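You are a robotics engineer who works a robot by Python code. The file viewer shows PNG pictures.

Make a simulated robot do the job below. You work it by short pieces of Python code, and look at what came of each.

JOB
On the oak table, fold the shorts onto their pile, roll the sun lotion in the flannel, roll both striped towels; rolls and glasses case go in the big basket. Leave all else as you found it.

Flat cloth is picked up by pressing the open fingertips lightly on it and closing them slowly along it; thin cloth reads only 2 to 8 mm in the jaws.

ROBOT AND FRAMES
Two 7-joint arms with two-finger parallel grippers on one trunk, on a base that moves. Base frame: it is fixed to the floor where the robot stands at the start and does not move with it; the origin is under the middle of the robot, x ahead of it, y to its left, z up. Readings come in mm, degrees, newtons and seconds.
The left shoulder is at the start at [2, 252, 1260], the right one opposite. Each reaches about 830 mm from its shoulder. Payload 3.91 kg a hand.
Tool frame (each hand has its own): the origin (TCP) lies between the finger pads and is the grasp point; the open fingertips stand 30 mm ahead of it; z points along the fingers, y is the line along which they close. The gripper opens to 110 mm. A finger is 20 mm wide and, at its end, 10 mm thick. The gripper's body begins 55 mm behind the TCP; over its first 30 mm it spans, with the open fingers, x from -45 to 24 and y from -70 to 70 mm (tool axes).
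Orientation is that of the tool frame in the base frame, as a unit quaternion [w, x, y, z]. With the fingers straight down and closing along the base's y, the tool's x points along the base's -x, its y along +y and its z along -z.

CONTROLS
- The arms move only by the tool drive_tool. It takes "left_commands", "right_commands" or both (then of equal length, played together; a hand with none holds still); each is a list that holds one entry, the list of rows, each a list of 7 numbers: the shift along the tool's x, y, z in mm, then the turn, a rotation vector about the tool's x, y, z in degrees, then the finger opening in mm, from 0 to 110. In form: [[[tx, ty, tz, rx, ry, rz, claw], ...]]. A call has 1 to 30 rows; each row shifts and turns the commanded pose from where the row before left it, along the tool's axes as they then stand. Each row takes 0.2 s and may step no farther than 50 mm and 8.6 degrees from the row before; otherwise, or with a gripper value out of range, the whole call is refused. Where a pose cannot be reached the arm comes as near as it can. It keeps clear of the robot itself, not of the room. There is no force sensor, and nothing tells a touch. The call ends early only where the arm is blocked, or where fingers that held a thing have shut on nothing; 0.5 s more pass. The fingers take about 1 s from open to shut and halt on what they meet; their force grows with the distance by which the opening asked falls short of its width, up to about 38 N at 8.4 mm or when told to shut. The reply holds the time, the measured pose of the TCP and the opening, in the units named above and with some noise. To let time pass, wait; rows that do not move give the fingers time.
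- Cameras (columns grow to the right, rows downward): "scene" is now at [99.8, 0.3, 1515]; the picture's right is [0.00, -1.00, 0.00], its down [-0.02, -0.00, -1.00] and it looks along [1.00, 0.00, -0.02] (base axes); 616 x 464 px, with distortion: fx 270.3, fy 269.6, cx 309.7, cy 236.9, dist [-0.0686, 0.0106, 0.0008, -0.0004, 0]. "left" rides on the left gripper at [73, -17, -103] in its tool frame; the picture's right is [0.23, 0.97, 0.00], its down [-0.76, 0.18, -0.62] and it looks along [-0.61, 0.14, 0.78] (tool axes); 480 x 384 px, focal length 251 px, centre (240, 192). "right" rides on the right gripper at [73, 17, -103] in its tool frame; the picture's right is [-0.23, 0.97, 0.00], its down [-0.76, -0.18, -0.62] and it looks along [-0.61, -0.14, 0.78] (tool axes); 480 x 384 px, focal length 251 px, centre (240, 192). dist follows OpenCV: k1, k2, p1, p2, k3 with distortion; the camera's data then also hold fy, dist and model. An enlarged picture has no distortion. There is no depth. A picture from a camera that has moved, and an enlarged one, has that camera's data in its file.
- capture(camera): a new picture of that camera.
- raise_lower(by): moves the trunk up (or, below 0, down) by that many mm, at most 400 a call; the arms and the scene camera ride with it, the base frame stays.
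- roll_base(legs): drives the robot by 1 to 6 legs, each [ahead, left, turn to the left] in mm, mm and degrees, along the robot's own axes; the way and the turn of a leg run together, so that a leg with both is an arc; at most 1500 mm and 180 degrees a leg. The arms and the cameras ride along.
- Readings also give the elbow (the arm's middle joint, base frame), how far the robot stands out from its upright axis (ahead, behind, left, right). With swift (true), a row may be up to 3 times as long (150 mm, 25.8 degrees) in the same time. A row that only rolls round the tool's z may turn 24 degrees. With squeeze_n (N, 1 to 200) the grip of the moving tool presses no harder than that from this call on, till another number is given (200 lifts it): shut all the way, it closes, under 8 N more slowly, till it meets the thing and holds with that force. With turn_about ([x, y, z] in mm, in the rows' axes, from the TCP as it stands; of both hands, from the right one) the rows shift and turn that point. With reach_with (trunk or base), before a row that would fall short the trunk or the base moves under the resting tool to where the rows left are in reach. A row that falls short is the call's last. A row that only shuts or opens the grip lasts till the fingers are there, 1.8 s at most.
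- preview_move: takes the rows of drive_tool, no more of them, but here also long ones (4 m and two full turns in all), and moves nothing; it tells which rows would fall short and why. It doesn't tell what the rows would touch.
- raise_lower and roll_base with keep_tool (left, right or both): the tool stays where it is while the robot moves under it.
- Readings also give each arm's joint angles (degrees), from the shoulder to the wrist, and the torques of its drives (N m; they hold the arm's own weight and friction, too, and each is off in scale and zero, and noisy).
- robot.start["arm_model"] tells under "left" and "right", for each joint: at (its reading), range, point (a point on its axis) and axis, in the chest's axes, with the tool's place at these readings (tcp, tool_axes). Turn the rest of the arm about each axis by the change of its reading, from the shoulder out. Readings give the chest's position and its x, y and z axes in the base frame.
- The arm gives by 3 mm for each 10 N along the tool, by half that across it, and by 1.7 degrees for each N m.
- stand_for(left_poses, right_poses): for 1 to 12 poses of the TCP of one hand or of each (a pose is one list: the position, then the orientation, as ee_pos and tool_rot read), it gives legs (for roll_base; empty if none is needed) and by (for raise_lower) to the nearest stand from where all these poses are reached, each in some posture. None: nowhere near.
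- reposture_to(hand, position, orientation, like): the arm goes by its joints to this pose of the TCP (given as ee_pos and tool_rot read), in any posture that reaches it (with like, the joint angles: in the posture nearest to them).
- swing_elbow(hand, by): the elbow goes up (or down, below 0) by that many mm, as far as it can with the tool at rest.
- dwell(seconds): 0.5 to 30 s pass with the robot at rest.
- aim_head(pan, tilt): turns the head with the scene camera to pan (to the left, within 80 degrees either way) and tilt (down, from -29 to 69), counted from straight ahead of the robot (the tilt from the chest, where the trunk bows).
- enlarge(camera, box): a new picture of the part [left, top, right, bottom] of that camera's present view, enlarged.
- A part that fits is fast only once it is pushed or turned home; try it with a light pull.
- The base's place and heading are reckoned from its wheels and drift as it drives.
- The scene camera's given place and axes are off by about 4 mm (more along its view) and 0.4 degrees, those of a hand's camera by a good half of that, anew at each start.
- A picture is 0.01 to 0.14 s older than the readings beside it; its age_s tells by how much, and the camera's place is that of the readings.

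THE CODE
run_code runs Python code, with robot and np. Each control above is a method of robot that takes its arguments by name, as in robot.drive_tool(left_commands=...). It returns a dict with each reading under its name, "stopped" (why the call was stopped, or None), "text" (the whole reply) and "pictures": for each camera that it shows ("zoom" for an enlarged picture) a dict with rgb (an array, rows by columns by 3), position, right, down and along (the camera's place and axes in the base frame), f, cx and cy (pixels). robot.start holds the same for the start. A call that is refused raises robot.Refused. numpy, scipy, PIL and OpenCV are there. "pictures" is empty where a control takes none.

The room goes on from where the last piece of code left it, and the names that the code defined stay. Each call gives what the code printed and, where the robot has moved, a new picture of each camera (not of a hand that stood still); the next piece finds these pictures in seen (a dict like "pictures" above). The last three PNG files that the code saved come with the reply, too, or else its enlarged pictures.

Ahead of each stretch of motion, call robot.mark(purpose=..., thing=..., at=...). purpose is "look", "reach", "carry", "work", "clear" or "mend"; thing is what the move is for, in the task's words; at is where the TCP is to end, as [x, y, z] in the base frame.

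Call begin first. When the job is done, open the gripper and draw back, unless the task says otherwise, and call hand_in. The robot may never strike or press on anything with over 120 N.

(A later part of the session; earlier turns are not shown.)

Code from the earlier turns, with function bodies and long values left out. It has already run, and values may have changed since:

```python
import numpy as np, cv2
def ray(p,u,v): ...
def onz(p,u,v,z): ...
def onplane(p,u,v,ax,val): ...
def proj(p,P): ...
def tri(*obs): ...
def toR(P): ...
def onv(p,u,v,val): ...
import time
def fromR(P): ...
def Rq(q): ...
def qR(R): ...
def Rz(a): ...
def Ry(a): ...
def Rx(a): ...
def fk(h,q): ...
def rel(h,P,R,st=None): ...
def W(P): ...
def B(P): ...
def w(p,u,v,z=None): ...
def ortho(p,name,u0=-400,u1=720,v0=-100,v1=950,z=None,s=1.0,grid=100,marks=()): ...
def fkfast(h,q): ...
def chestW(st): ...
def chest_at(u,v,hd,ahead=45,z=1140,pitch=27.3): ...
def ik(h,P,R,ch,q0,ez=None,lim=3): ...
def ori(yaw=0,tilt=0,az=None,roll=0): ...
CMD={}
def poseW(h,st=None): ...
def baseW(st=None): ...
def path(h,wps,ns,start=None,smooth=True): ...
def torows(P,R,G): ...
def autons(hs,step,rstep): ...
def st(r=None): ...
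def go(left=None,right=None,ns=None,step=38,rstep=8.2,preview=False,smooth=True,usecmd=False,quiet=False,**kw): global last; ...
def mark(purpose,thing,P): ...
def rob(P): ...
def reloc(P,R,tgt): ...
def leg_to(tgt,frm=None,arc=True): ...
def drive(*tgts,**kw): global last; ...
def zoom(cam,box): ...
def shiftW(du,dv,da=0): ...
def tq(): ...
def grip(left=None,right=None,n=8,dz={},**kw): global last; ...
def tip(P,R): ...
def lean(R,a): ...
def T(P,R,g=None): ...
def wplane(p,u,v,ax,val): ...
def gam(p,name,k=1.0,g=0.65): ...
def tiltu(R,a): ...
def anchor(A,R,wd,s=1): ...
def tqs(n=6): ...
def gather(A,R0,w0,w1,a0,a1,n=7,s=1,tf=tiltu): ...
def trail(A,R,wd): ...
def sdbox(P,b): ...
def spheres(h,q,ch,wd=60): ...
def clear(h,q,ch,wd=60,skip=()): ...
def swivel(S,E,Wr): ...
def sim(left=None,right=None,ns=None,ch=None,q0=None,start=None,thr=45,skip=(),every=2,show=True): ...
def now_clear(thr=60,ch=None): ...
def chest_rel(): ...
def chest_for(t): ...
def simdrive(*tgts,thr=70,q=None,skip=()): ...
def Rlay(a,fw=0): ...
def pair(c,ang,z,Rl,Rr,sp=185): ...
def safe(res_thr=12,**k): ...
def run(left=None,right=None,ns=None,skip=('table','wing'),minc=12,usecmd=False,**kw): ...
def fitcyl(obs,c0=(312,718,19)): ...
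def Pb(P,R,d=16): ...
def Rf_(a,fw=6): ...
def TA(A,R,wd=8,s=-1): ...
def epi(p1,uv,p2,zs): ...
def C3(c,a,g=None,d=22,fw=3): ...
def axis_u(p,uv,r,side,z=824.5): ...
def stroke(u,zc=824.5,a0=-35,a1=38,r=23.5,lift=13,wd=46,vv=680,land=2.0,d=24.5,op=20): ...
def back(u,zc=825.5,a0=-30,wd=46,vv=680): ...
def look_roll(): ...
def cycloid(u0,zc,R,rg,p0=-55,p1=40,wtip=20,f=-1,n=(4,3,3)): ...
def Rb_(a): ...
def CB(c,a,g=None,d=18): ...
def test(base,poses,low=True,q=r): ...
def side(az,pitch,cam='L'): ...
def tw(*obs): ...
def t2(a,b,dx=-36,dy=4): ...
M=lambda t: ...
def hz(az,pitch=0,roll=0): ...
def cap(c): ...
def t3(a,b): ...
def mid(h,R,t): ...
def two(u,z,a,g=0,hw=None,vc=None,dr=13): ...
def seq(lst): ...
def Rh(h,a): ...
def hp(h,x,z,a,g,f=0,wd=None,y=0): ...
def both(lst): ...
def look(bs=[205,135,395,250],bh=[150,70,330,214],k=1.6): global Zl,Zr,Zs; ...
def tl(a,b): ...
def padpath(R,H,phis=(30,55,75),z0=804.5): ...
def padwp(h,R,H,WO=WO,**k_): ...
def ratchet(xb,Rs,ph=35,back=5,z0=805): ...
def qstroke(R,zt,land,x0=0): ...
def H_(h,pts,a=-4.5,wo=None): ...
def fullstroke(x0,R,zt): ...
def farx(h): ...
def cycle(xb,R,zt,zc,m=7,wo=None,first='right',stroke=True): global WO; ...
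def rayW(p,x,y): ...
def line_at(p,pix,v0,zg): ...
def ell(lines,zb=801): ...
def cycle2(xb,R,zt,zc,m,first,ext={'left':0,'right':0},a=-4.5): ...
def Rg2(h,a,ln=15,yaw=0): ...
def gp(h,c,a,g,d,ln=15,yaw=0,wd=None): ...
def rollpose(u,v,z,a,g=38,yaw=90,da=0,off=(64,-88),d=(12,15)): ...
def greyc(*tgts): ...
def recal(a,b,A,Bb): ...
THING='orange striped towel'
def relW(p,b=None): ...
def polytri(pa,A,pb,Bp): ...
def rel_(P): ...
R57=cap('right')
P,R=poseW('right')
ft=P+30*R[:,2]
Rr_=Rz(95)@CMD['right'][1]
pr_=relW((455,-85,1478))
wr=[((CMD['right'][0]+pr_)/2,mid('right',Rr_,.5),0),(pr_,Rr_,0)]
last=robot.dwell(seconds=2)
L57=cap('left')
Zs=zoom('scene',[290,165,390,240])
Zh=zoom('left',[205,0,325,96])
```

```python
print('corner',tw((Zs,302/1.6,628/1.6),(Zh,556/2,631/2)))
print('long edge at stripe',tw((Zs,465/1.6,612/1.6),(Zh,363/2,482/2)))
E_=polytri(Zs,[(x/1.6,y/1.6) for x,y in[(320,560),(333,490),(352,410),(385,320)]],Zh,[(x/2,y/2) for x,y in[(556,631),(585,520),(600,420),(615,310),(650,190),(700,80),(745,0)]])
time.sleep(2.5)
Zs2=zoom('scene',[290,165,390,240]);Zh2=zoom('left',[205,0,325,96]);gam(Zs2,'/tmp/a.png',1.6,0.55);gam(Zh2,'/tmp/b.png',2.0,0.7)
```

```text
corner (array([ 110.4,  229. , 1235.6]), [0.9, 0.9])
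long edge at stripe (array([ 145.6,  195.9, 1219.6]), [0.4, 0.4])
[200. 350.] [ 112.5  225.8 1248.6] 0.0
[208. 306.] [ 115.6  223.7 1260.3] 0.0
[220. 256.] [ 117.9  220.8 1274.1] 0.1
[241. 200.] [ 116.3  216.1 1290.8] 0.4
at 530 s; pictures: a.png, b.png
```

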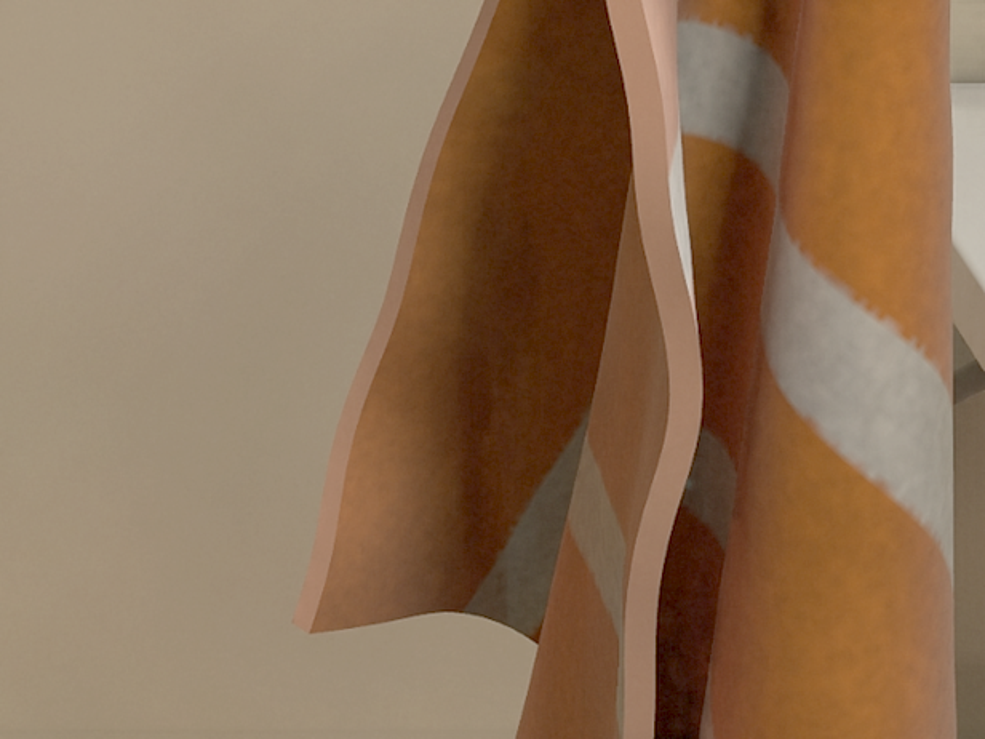

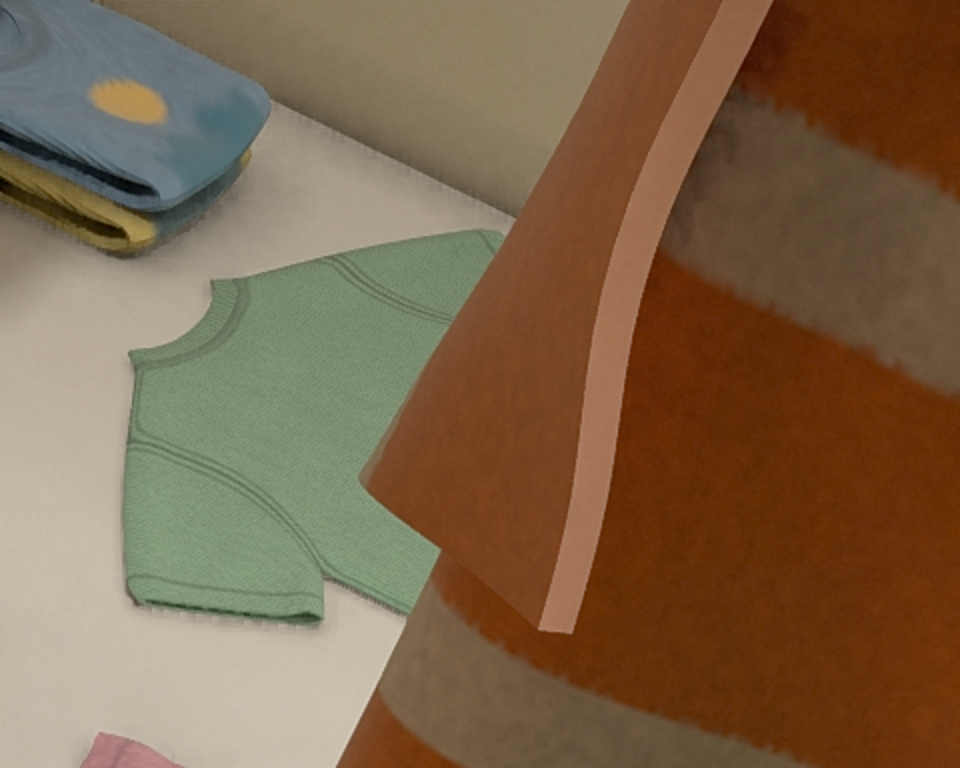

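```python
Rl_=hz(-54,18);Pe=np.array([116.,223,1265]);Pp=tip(Pe+13*Rl_[:,2],Rl_)
wl=[(Pp-50*Rl_[:,2],Rl_,30),(Pp,Rl_,28)]
sim(left=wl,every=1)
mark('reach',THING,Pp)
r=run(left=wl,ns=[3,3],usecmd=True)
Zs=zoom('scene',[280,165,380,240]);Zh=zoom('left',[165,70,315,190]);gam(Zs,'/tmp/a.png',1.6,0.55);gam(Zh,'/tmp/b.png',2.0,0.7)
```

```text
sim left ikerr 0.0 q [52, -13, -12, 114, 34, -92, 168] elbow [-126.2  423.3 1050.3] {}
 sim left {}
[3, 3] every row is in reach
left err [-0.6 -0.2  0.7] 0.3
 left: p[ 105.9  235.8 1271. ] z[0.56, -0.77, -0.31] y[-0.81, -0.58, -0.0] w 27.3 elbow[-123.8  430.8 1051. ] q[52, -11, -13, 114, 35, -91, 169]
 right: p[  74.8  169.3 1477.8] z[0.24, 0.28, -0.93] y[-0.46, -0.81, -0.37] w 2.6 elbow[-155.8  -73.9 1496. ] q[144, 18, -95, 62, -53, 96, 82]
 t 531.7 base [-379.1  260.1   -0.6] chest z 1262.9 stopped None
at 532 s; pictures: scene, left, a.png, b.png
```

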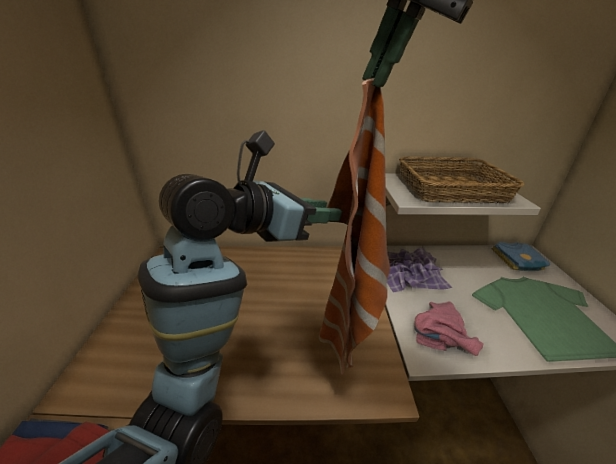

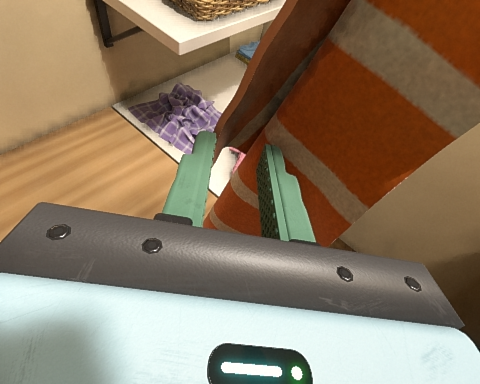

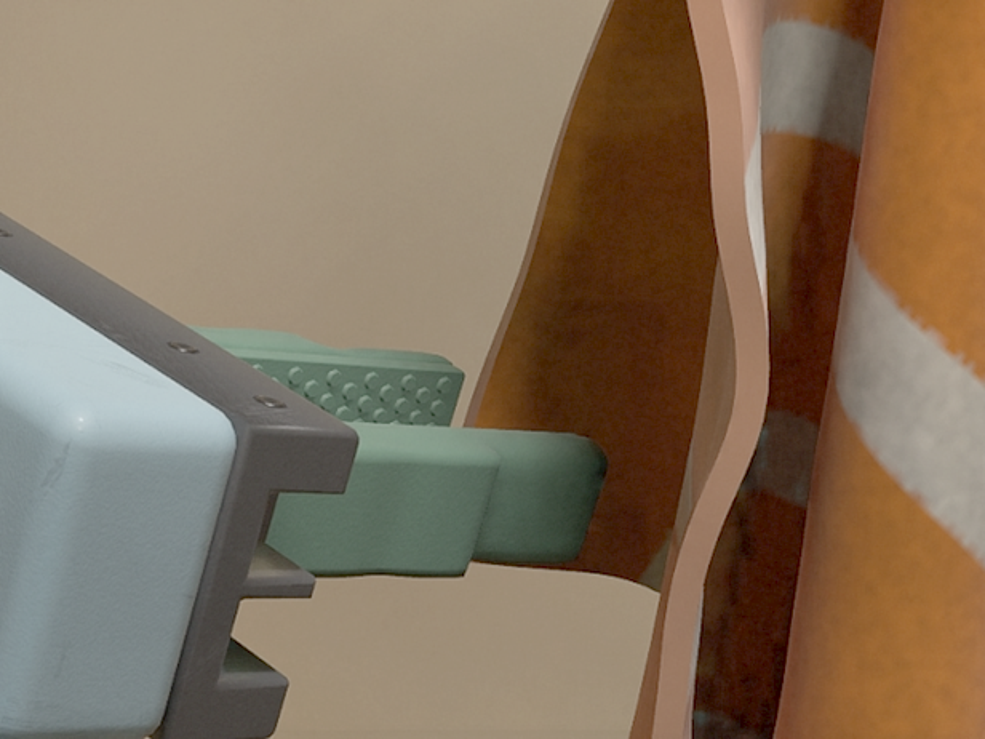

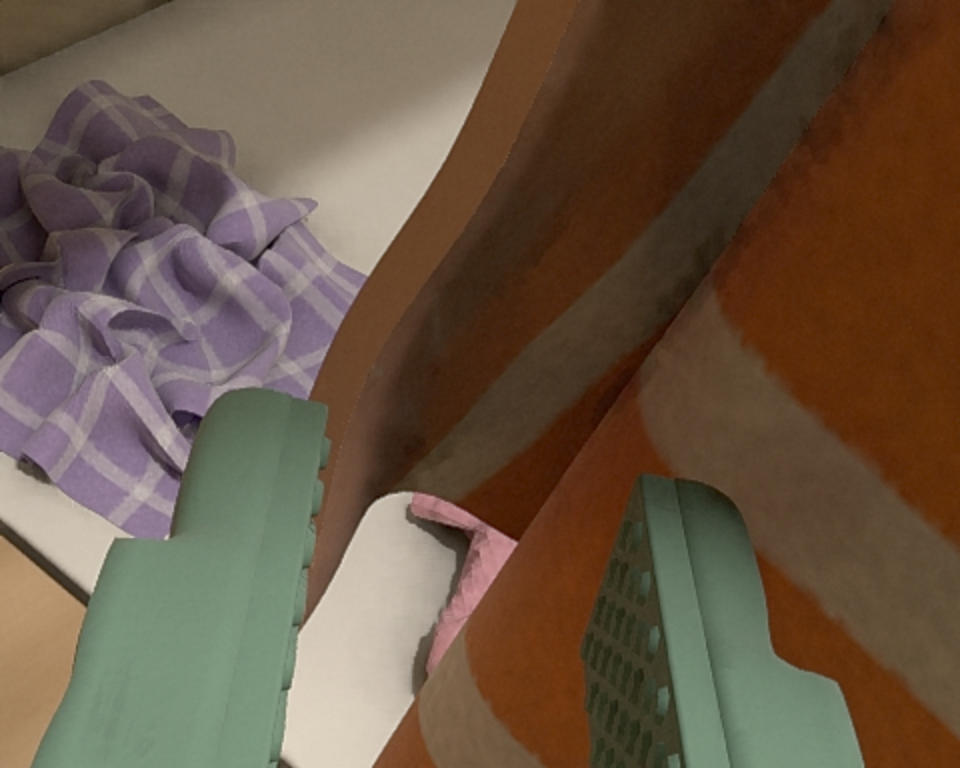

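```python
P0,R0=CMD['left'];y_=R0[:,1];z_=R0[:,2]
mark('mend',THING,P0-8*y_)
r=go(left=[(P0-16*z_-2*y_,R0,34),(P0-18*z_-9*y_,R0,36)],ns=[2,1],usecmd=True)
Zs=zoom('scene',[280,165,380,240]);Zh=zoom('left',[165,70,315,190]);gam(Zs,'/tmp/a.png',1.6,0.55);gam(Zh,'/tmp/b.png',2.0,0.7)
```

```text
left err [-0.5 -0.3 -0.3] 0.3
 left: p[ 103.2  254.9 1275.5] z[0.56, -0.77, -0.31] y[-0.81, -0.58, -0.0] w 34.2 elbow[-121.2  438.7 1051. ] q[52, -10, -11, 116, 37, -93, 169]
 right: p[  75.   169.2 1477.7] z[0.24, 0.28, -0.93] y[-0.46, -0.81, -0.37] w 2.6 elbow[-155.8  -73.9 1496. ] q[144, 18, -95, 62, -53, 96, 82]
 t 533.5 base [-379.1  260.1   -0.6] chest z 1262.9 stopped None
at 534 s; pictures: scene, left, a.png, b.png
```

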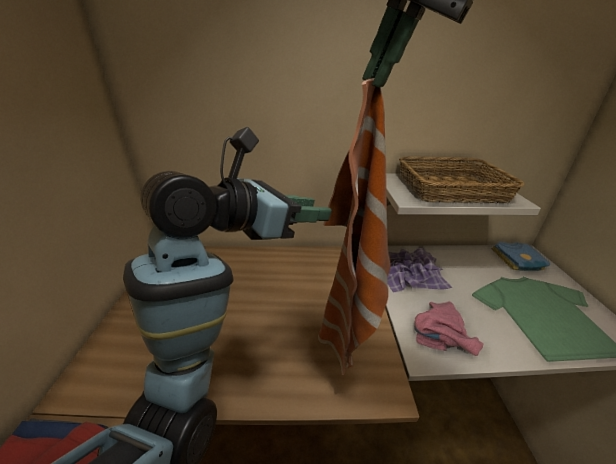

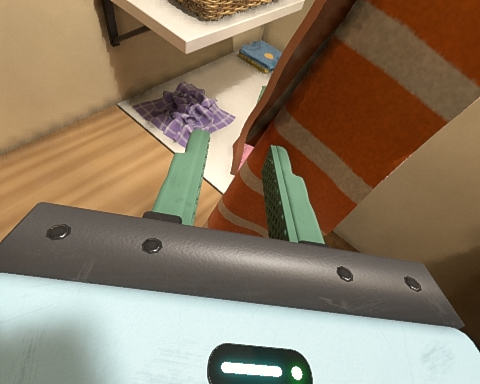

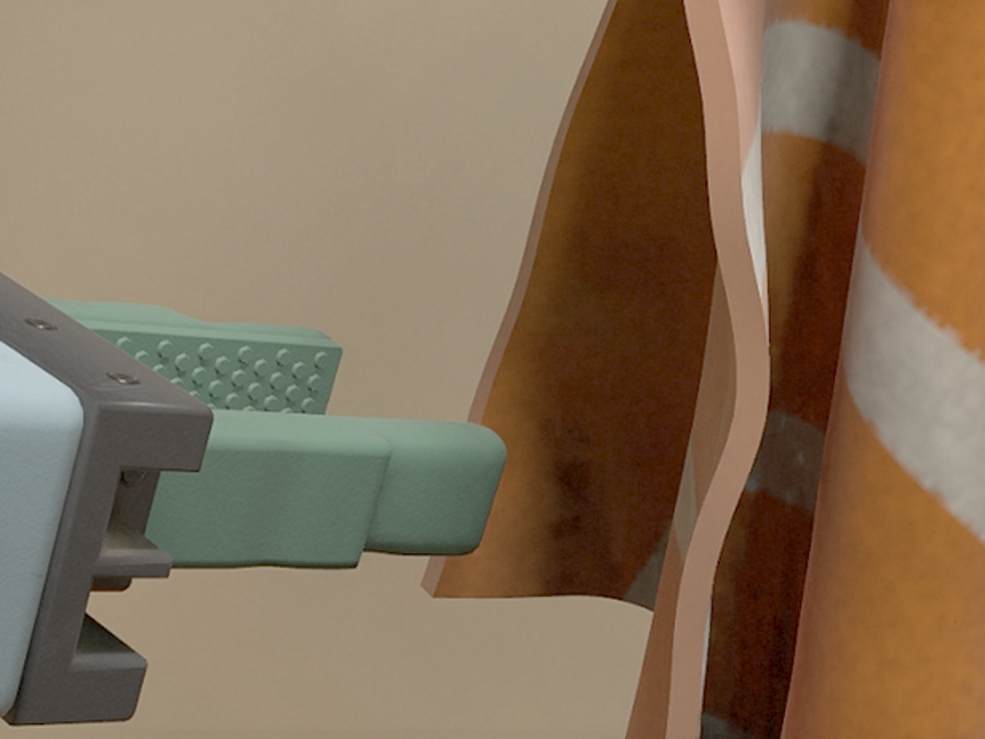

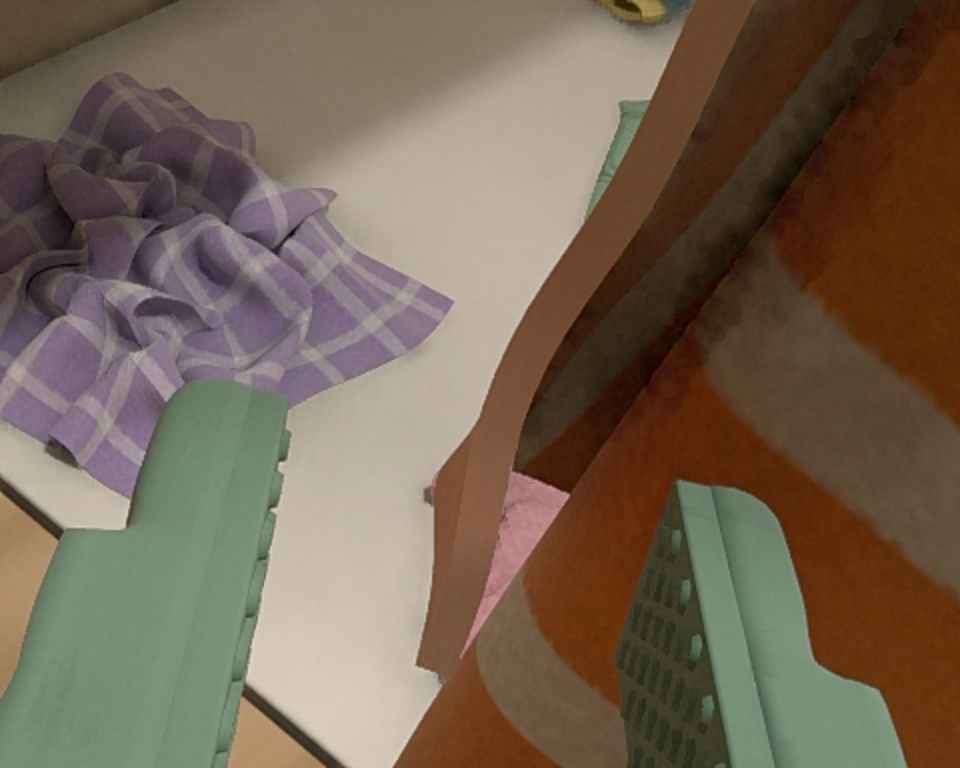

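```python
P,R=poseW('left');g=last['left_width']
fa=P+R@np.array([10,-g/2,30]);fb=P+R@np.array([10,g/2,30])
print('far tip',fa,proj(Zs,B(fa))*1.6,'seen 341,347',proj(Zh,B(fa))*2,'seen 288,398');print('near',proj(Zh,B(fb))*2,'seen 678,482')
X,e=tw((Zs,341/1.6,347/1.6),(Zh,288/2,398/2));off=X-fa;print('tri of far tip',X,e,off)
C_,e=tw((Zs,427/1.6,591/1.6),(Zh,436/2,670/2));print('corner',C_,e,R.T@(C_-off-P))
E_=polytri(Zs,[(x/1.6,y/1.6) for x,y in[(478,415),(495,360),(518,300)]],Zh,[(x/2,y/2) for x,y in[(436,670),(470,540),(495,440),(530,340),(590,250),(660,150),(725,0)]])
print([(R.T@(x-off-P)).round(1) for x in E_])
```

```text
far tip [ 135.6  239.3 1275.8] [[336.1 356.6]] seen 341,347 [[318.7 387.2]] seen 288,398
near [[688.5 467.5]] seen 678,482
tri of far tip [ 138.2  239.4 1274.9] [1.8, 1.8] [ 2.6  0.1 -0.9]
corner [ 123.3  224.3 1235.2] [1.5, 1.5] [-26.6   3.9  45.6]
[299. 259.] [ 129.6  214.9 1267.5] 0.0
[309. 225.] [ 128.8  212.5 1278.1] 0.0
[324. 188.] [ 126.9  209.3 1289.9] 0.0
[array([ 7.6,  4.2, 46.4]), array([18.1,  6.2, 44.6]), array([29.8,  9.6, 42.3])]
at 534 s; pictures: none, as the robot has not moved
```

```python
P0,R0=CMD['left'];P1=P0+R0@np.array([4,3,30])
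mark('reach',THING,P1)
r=go(left=[(P0+R0@np.array([3,2,20]),R0,30),(P1,R0,22),(P1,R0,0),(P1,R0,0)],ns=[1,1,2,2],usecmd=True,smooth=False)
Zs=zoom('scene',[280,165,380,240]);Zh=zoom('left',[165,70,315,190]);gam(Zs,'/tmp/a.png',1.6,0.55);gam(Zh,'/tmp/b.png',1.6,0.7)
```

```text
left err [-0.3 -0.6  0.1] 0.4
 left: p[ 118.5  228.7 1270.4] z[0.56, -0.77, -0.31] y[-0.81, -0.58, -0.0] w 3.2 elbow[-121.7  425.8 1056. ] q[53, -12, -13, 111, 34, -89, 168]
 right: p[  75.   169.3 1477.7] z[0.24, 0.28, -0.93] y[-0.46, -0.81, -0.37] w 2.6 elbow[-155.8  -73.9 1496. ] q[144, 18, -95, 62, -53, 96, 82]
 t 544.8 base [-379.1  260.1   -0.6] chest z 1262.9 stopped None
at 545 s; pictures: scene, left, a.png, b.png
```

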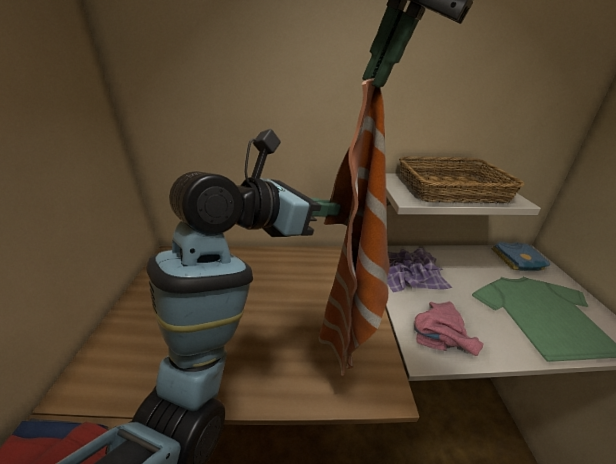

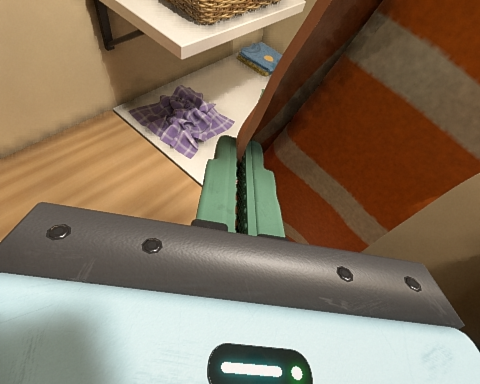

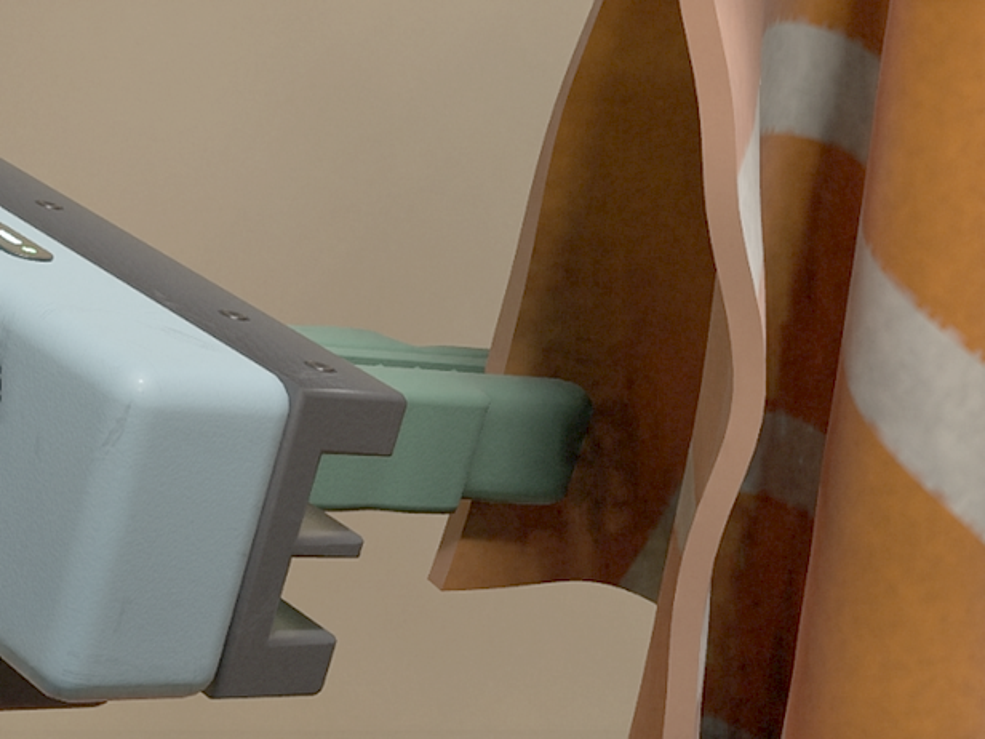

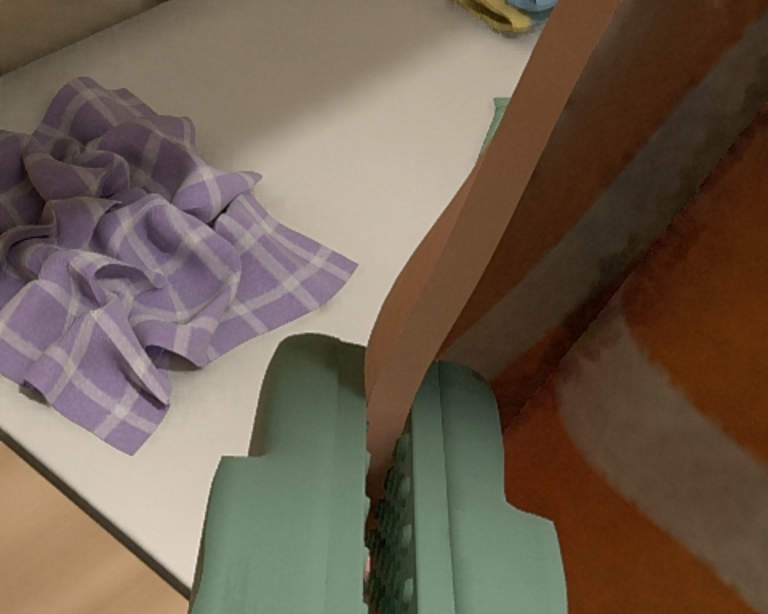

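```python
def two2(u,z,a,lnl=0,lnr=0,g=0,hw=113,vc=285,yaw=0):
    """edge of the cloth at (u,z); the left tips reach 18 past it, the right ones 10"""
    o=[]
    for h,s,d,ln in(('left',1,18,lnl),('right',-1,10,lnr)):
        R=Rg2(h,a,ln,yaw);o.append((np.array([u,vc,z])+Rz(yaw)@np.array([0,s*hw,0])+(d-30)*R[:,2],R,g))
    return o
ch=chestW(last)
for u,z in((40,1385),(-35,1370),(-40,1260)):
    for a,ln in((0,0),(0,20),(-15,20),(15,20)):
        s_=''
        for h,(P,R,g) in zip(('left','right'),two2(u,z,a,ln,ln)):
            q0={'left':[110,40,-80,90,90,-90,150],'right':[120,30,-90,80,-80,90,-20]}[h]
            q,e,E,Wr=ik(h,P,R,ch,q0);s_+=f' | {h} {e:.0f} {q.round().astype(int).tolist()} {E.round()}'
        print(u,z,a,ln,s_)
```

```text
40 1385 0 0  | left 0 [136, 26, -91, 77, 122, -112, 148] [-129.  621. 1457.] | right 0 [135, 15, -89, 68, -58, 112, -30] [-122.  -56. 1465.]
40 1385 0 20  | left 0 [121, 34, -69, 83, 120, -108, 154] [-109.  664. 1390.] | right 0 [126, 25, -76, 77, -57, 102, -26] [-111. -115. 1420.]
40 1385 -15 20  | left 0 [125, 30, -79, 71, 133, -112, 153] [-106.  643. 1406.] | right 0 [123, 19, -76, 64, -49, 111, -25] [ -95.  -84. 1412.]
40 1385 15 20  | left 0 [122, 39, -68, 95, 111, -99, 154] [-124.  689. 1388.] | right 0 [128, 30, -77, 90, -66, 93, -24] [-127. -143. 1424.]
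-35 1370 0 0  | left 0 [133, 33, -82, 96, 126, -112, 164] [-136.  658. 1441.] | right 0 [134, 22, -82, 89, -54, 110, -14] [-128.  -96. 1457.]
-35 1370 0 20  | left 0 [122, 41, -69, 101, 126, -102, 165] [-134.  702. 1386.] | right 0 [128, 32, -75, 96, -52, 96, -14] [-131. -154. 1420.]
-35 1370 -15 20  | left 0 [120, 38, -70, 92, 136, -108, 167] [-119.  686. 1381.] | right 0 [125, 29, -76, 87, -43, 102, -13] [-115. -136. 1410.]
-35 1370 15 20  | left 0 [124, 45, -67, 111, 117, -97, 165] [-149.  719. 1387.] | right 0 [130, 36, -75, 107, -62, 90, -13] [-147. -171. 1426.]
-40 1260 0 0  | left 0 [124, 38, -85, 113, 118, -101, 169] [-123.  686. 1389.] | right 0 [126, 27, -86, 106, -60, 98, -8] [-109. -123. 1412.]
-40 1260 0 20  | left 0 [112, 49, -73, 117, 119, -91, 166] [-140.  735. 1333.] | right 0 [119, 38, -80, 113, -60, 84, -11] [-125. -184. 1371.]
-40 1260 -15 20  | left 0 [110, 45, -74, 108, 128, -96, 165] [-125.  720. 1327.] | right 0 [116, 35, -81, 103, -50, 90, -13] [-110. -169. 1359.]
-40 1260 15 20  | left 0 [113, 52, -71, 127, 107, -86, 168] [-155.  748. 1334.] | right 0 [122, 41, -80, 123, -72, 79, -7] [-138. -196. 1379.]
at 545 s; pictures: none, as the robot has not moved
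```

```python
def pinch(h,P,R): return P+R[:,2]*(30-(18 if h=='left' else 10))
A2=two2(35,1385,0,22,20);A3=two2(-36,1365,0,20,18);A4=two2(-42,1260,0,14,14)
l0=pinch('left',*CMD['left']);r0=pinch('right',*CMD['right']);print(l0,r0,np.linalg.norm(l0-r0))
def wpp(h,E,R): return (np.array(E,float)-R[:,2]*(30-(18 if h=='left' else 10)),R,0)
wl=[wpp('left',(112,330,1325),mid('left',A2[0][1],.45)),A2[0],A3[0],A4[0]]
wr=[wpp('right',(62,172,1425),mid('right',A2[1][1],.55)),A2[1],A3[1],A4[1]]
ns=autons({'left':wl,'right':wr},38,8.2);print(ns)
pl_=path('left',wl,ns);pr_=path('right',wr,ns)
print([round(np.linalg.norm(pinch('left',a,b)-pinch('right',c,d))) for a,b,c,d in zip(pl_[0],pl_[1],pr_[0],pr_[1])])
sim(left=wl,right=wr,ns=ns,every=1);o=go(left=wl,right=wr,ns=ns,preview=True)
```

```text
[ 125.5  220.1 1266.6] [  79.9  176.  1459.5] 202.9862731627493
[8, 7, 2, 3]
[203, 198, 194, 191, 190, 189, 190, 191, 194, 197, 201, 206, 212, 218, 223, 226, 226, 226, 226, 226, 226]
 sim left ikerr 0.0 q [106, 43, -64, 116, 114, -101, 171] elbow [-115.7  711.7 1315.5] {}
 sim right ikerr 0.0 q [120, 35, -80, 111, -61, 90, -9] elbow [-116.8 -166.2 1379.4] {}
[8, 7, 2, 3] every row is in reach
at 545 s; pictures: scene
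```

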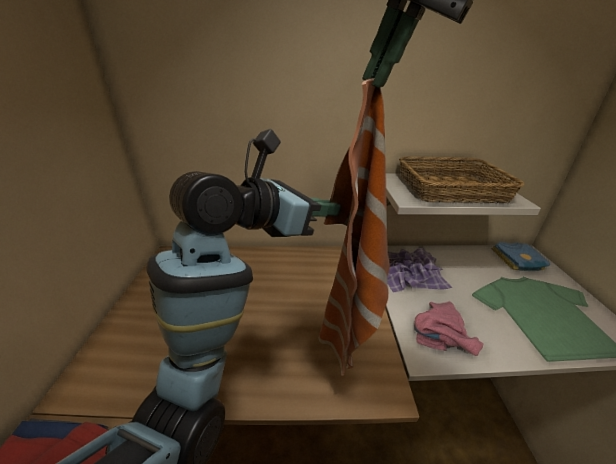

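```python
mark('work',THING,(A3[0][0]+A3[1][0])/2)
r=run(left=wl[:3],right=wr[:3],ns=[8,7,3],usecmd=True)
S58=cap('scene');gam(S58,'/tmp/a.png',1.8,0.6)
```

```text
sim left {}
 sim right {}
[8, 7, 3] every row is in reach
left err [-1.3 -0.3 -1.1] 0.2
right err [-0.9 -0.5 -0.3] 0.5
 left: p[ -37.3  401.8 1375.2] z[0.0, -0.34, -0.94] y[-1.0, 0.0, -0.0] w 3.2 elbow[-127.8  701.8 1374.9] q[119, 41, -65, 102, 125, -103, 167]
 right: p[ -36.9  165.3 1383.7] z[0.0, 0.31, -0.95] y[1.0, 0.01, 0.0] w 2.6 elbow[-128.5 -150.  1420.1] q[128, 31, -75, 97, -53, 98, -14]
 t 548.9 base [-379.2  260.1   -0.6] chest z 1262.9 stopped None
at 549 s; pictures: scene, right, left, a.png
```

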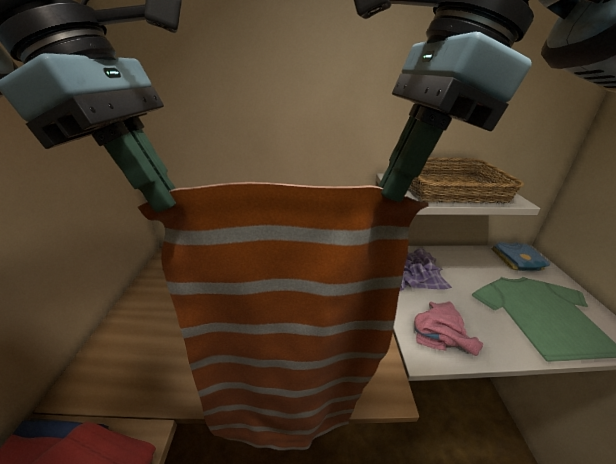

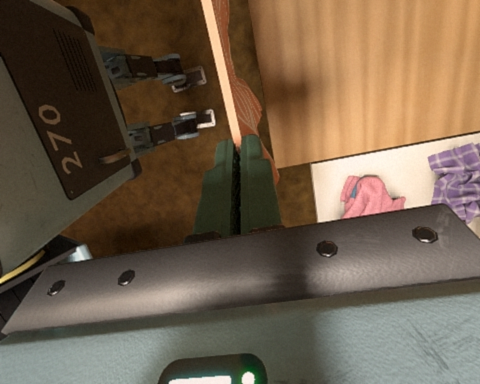

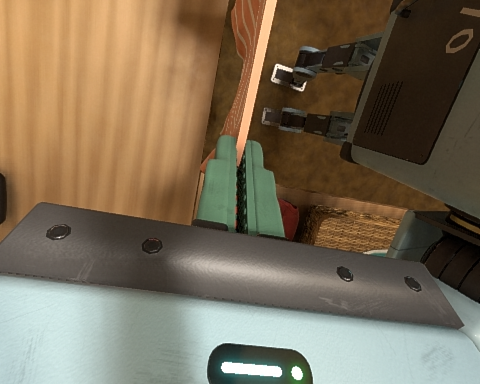

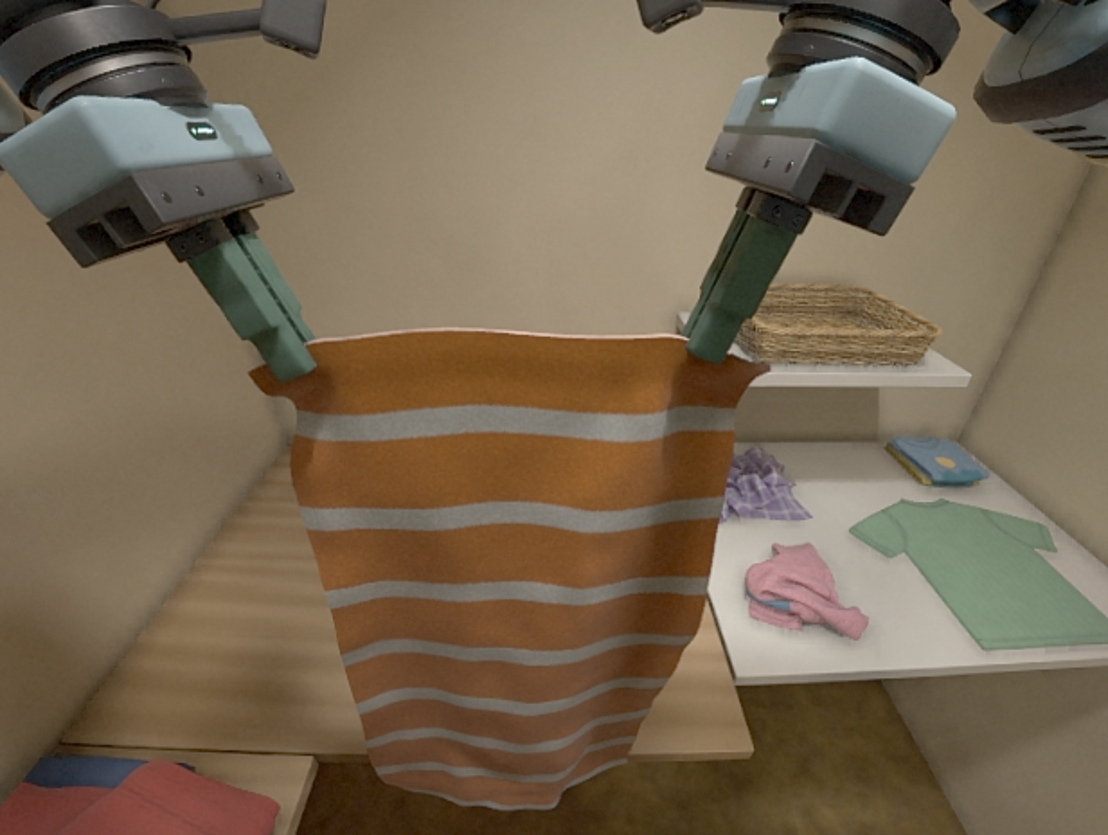

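```python
A4=two2(-48,1255,0,10,10,vc=295);A5=two2(25,1120,0,4,4,vc=303);A6=two2(135,1010,0,0,0,vc=305)
mark('work',THING,(A6[0][0]+A6[1][0])/2)
r=run(left=[A4[0],A5[0],A6[0]],right=[A4[1],A5[1],A6[1]],ns=[4,4,4],usecmd=True)
S58=cap('scene');gam(S58,'/tmp/a.png',1.8,0.6)
```

```text
sim left {}
 sim right {}
[4, 4, 4] every row is in reach
left err [-0.  -1.3  0.4] 0.8
right err [-0.6  2.3  1.3] 0.5
 left: p[ 135.   416.7 1022.4] z[-0.01, -0.01, -1.0] y[-1.0, 0.0, 0.01] w 3.2 elbow[ -69.7  645.1 1259. ] q[97, 30, -99, 83, 92, -81, 143]
 right: p[ 134.4  194.3 1031.3] z[-0.0, 0.01, -1.0] y[1.0, 0.0, -0.0] w 2.6 elbow[ -50.5  -50.9 1267. ] q[99, 14, -100, 73, -85, 81, -32]
 t 552.2 base [-379.   260.1   -0.6] chest z 1262.7 stopped None
at 552 s; pictures: scene, right, left, a.png
```

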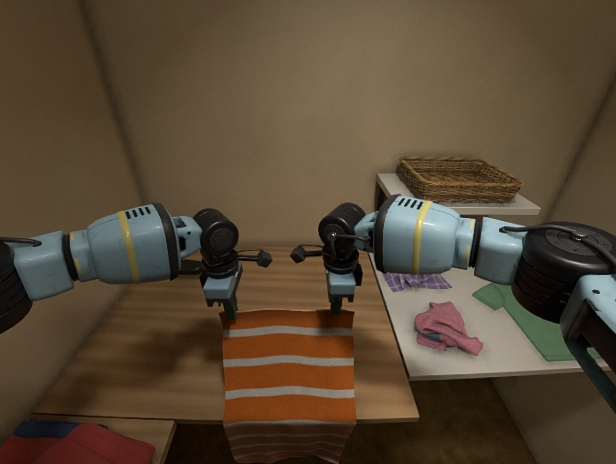

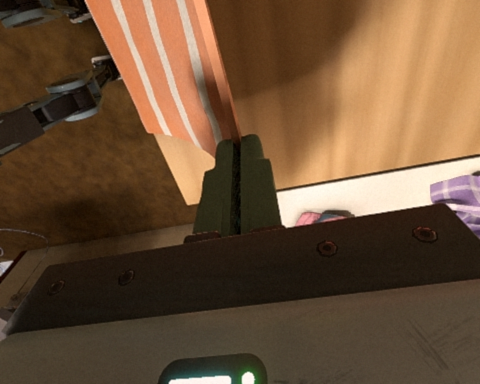

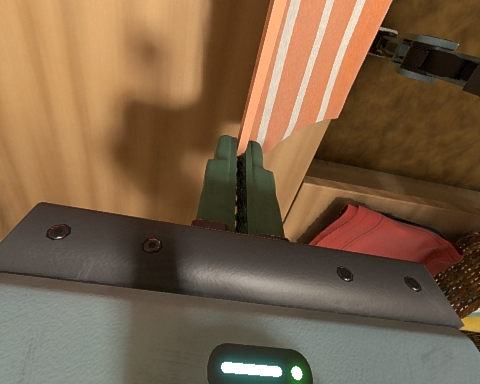

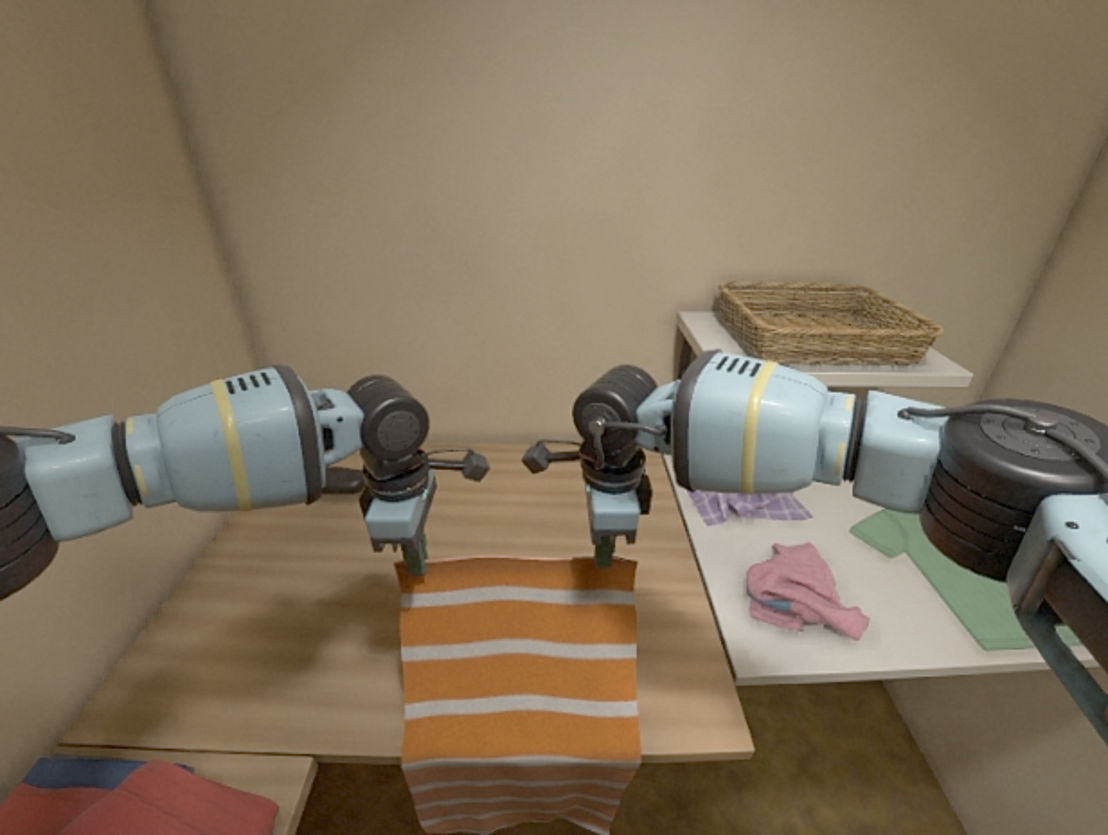

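```python
mark('work',THING,(350,305,900))
last=robot.raise_lower(by=-120);st()
simdrive((-160,265,0))
r=drive((-160,265,0))
last=robot.aim_head(pan=0,tilt=56)
for h in('left','right'): CMD[h]=poseW(h)
S59=cap('scene');gam(S59,'/tmp/a.png',2.0,0.6)
```

```text
left: p[134.5 415.9 902.4] z[0.0, -0.01, -1.0] y[-1.0, 0.0, -0.0] w 3.2 elbow[ -40.7  656.3 1002.9] q[89, 32, -58, 101, 68, -108, 149]
 right: p[134.3 192.9 911.3] z[-0.0, 0.01, -1.0] y[1.0, 0.01, -0.0] w 2.6 elbow[   3.   -87.5 1092.1] q[110, 20, -85, 91, -96, 92, -20]
 t 554.2 base [-379.1  260.1   -0.6] chest z 1139.6 stopped None
{('left', 'pile'): (52, 'elbow', [-379.0, 260.0, -1.0])}
legs [[219.0, 6.1, 0.6]] took 2.1
 left: p[351.7 425.2 901.2] z[0.0, -0.0, -1.0] y[-1.0, -0.01, -0.0] w 3.2 elbow[ 172.8  662.9 1002.9] q[89, 32, -58, 101, 68, -108, 149]
 right: p[354.3 202.3 909.5] z[-0.0, 0.01, -1.0] y[1.0, 0.02, -0.0] w 2.6 elbow[ 225.9  -79.7 1091. ] q[110, 20, -85, 91, -96, 92, -20]
 t 556.3 base [-161.9  254.3    0.1] chest z 1139.8 stopped None
at 558 s; pictures: scene, right, left, a.png
```

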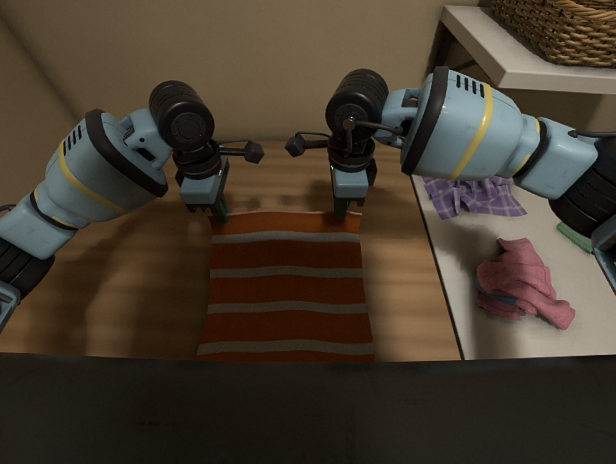

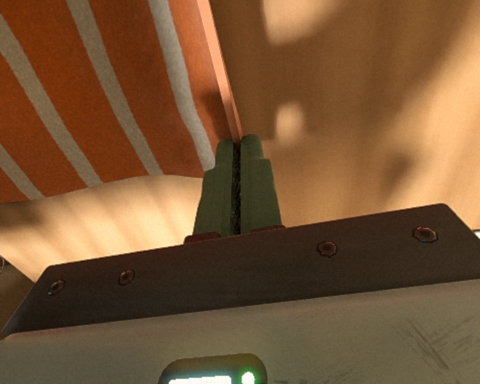

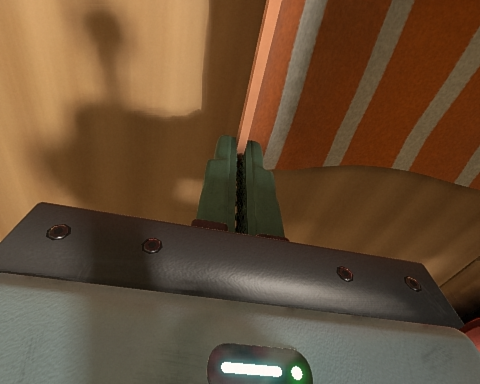

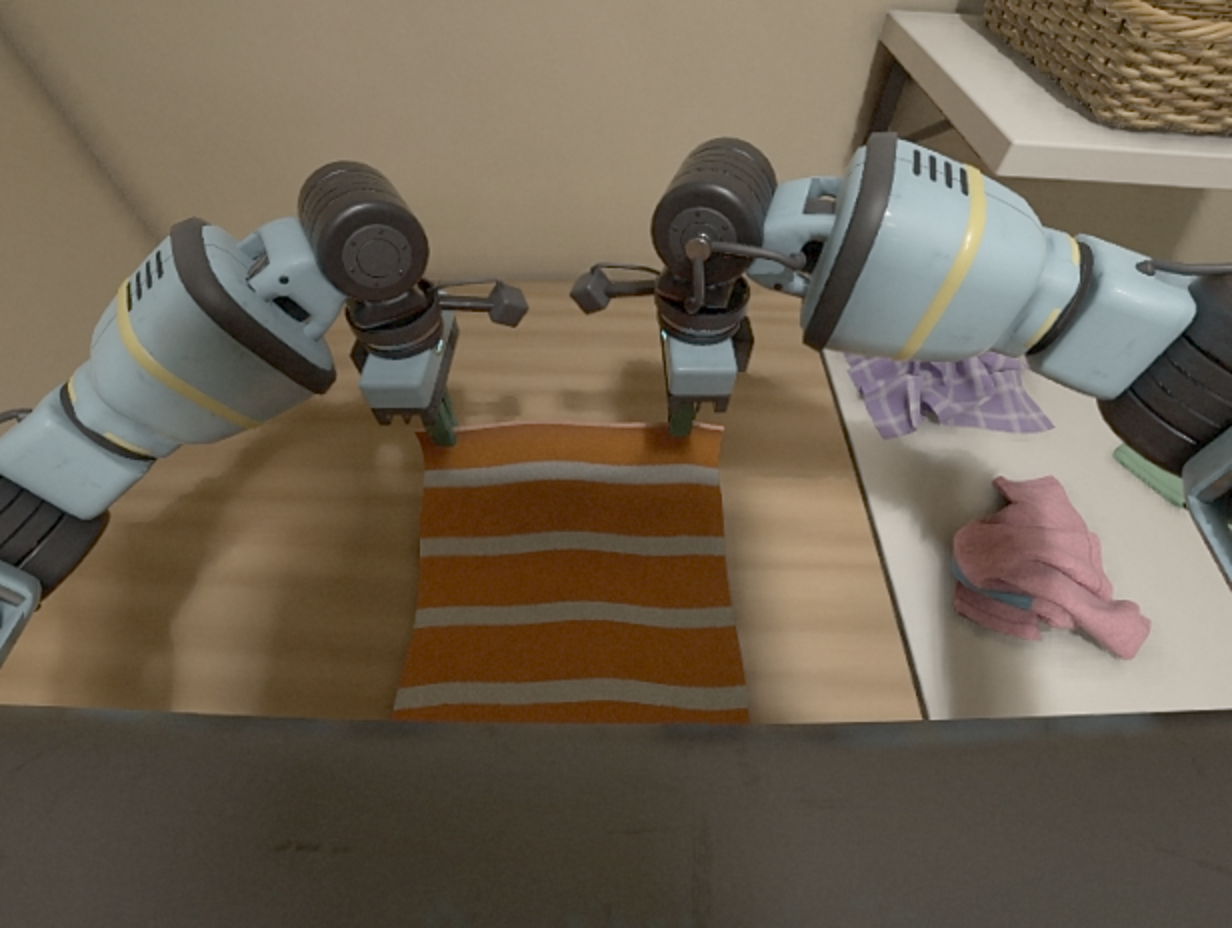

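```python
print('table right edge',w(S59,410,175),w(S59,461,359),'shelf corner',w(S59,503.5,73.5,1124),'back edge',w(S59,260,141),w(S59,310,141))
VC=312
F1=two2(440,872,6,vc=VC,hw=112);F2=two2(512,861,12,vc=VC,hw=112);F3=two2(487,853,33,vc=VC,hw=112);F4=two2(446,834,55,vc=VC,hw=112)
wl=[F1[0],F2[0],F3[0],F4[0]];wr=[F1[1],F2[1],F3[1],F4[1]]
mark('work',THING,(F4[0][0]+F4[1][0])/2)
r=run(left=wl,right=wr,ns=[3,3,3,3],usecmd=True,minc=25)
look(bs=[190,110,410,275],bh=[70,0,410,272])
```

```text
table right edge [555.4  -7.8 801. ] [105.   -3.3 801. ] shelf corner [ 417.1  -15.  1124. ] back edge [698.1 400.5 801. ] [696.7 254.6 801. ]
 sim left {}
 sim right {}
[3, 3, 3, 3] every row is in reach
left err [-0.5 -0.6 -0.7] 0.7
right err [-0.1  0.9  0.5] 0.7
 left: p[435.6 423.4 840.2] z[0.81, -0.01, -0.58] y[-0.58, 0.01, -0.81] w 3.2 elbow[116.  685.4 939. ] q[73, 37, -66, 108, 6, -71, 158]
 right: p[429.6 200.9 846. ] z[0.82, 0.01, -0.57] y[0.57, 0.01, 0.82] w 2.6 elbow[ 214.9  -88.9 1048.2] q[104, 21, -104, 102, -164, 76, 10]
 t 560.7 base [-161.6  254.3    0.1] chest z 1138.9 stopped None
at 561 s; pictures: scene, right, left, zs.png, zh.png
```

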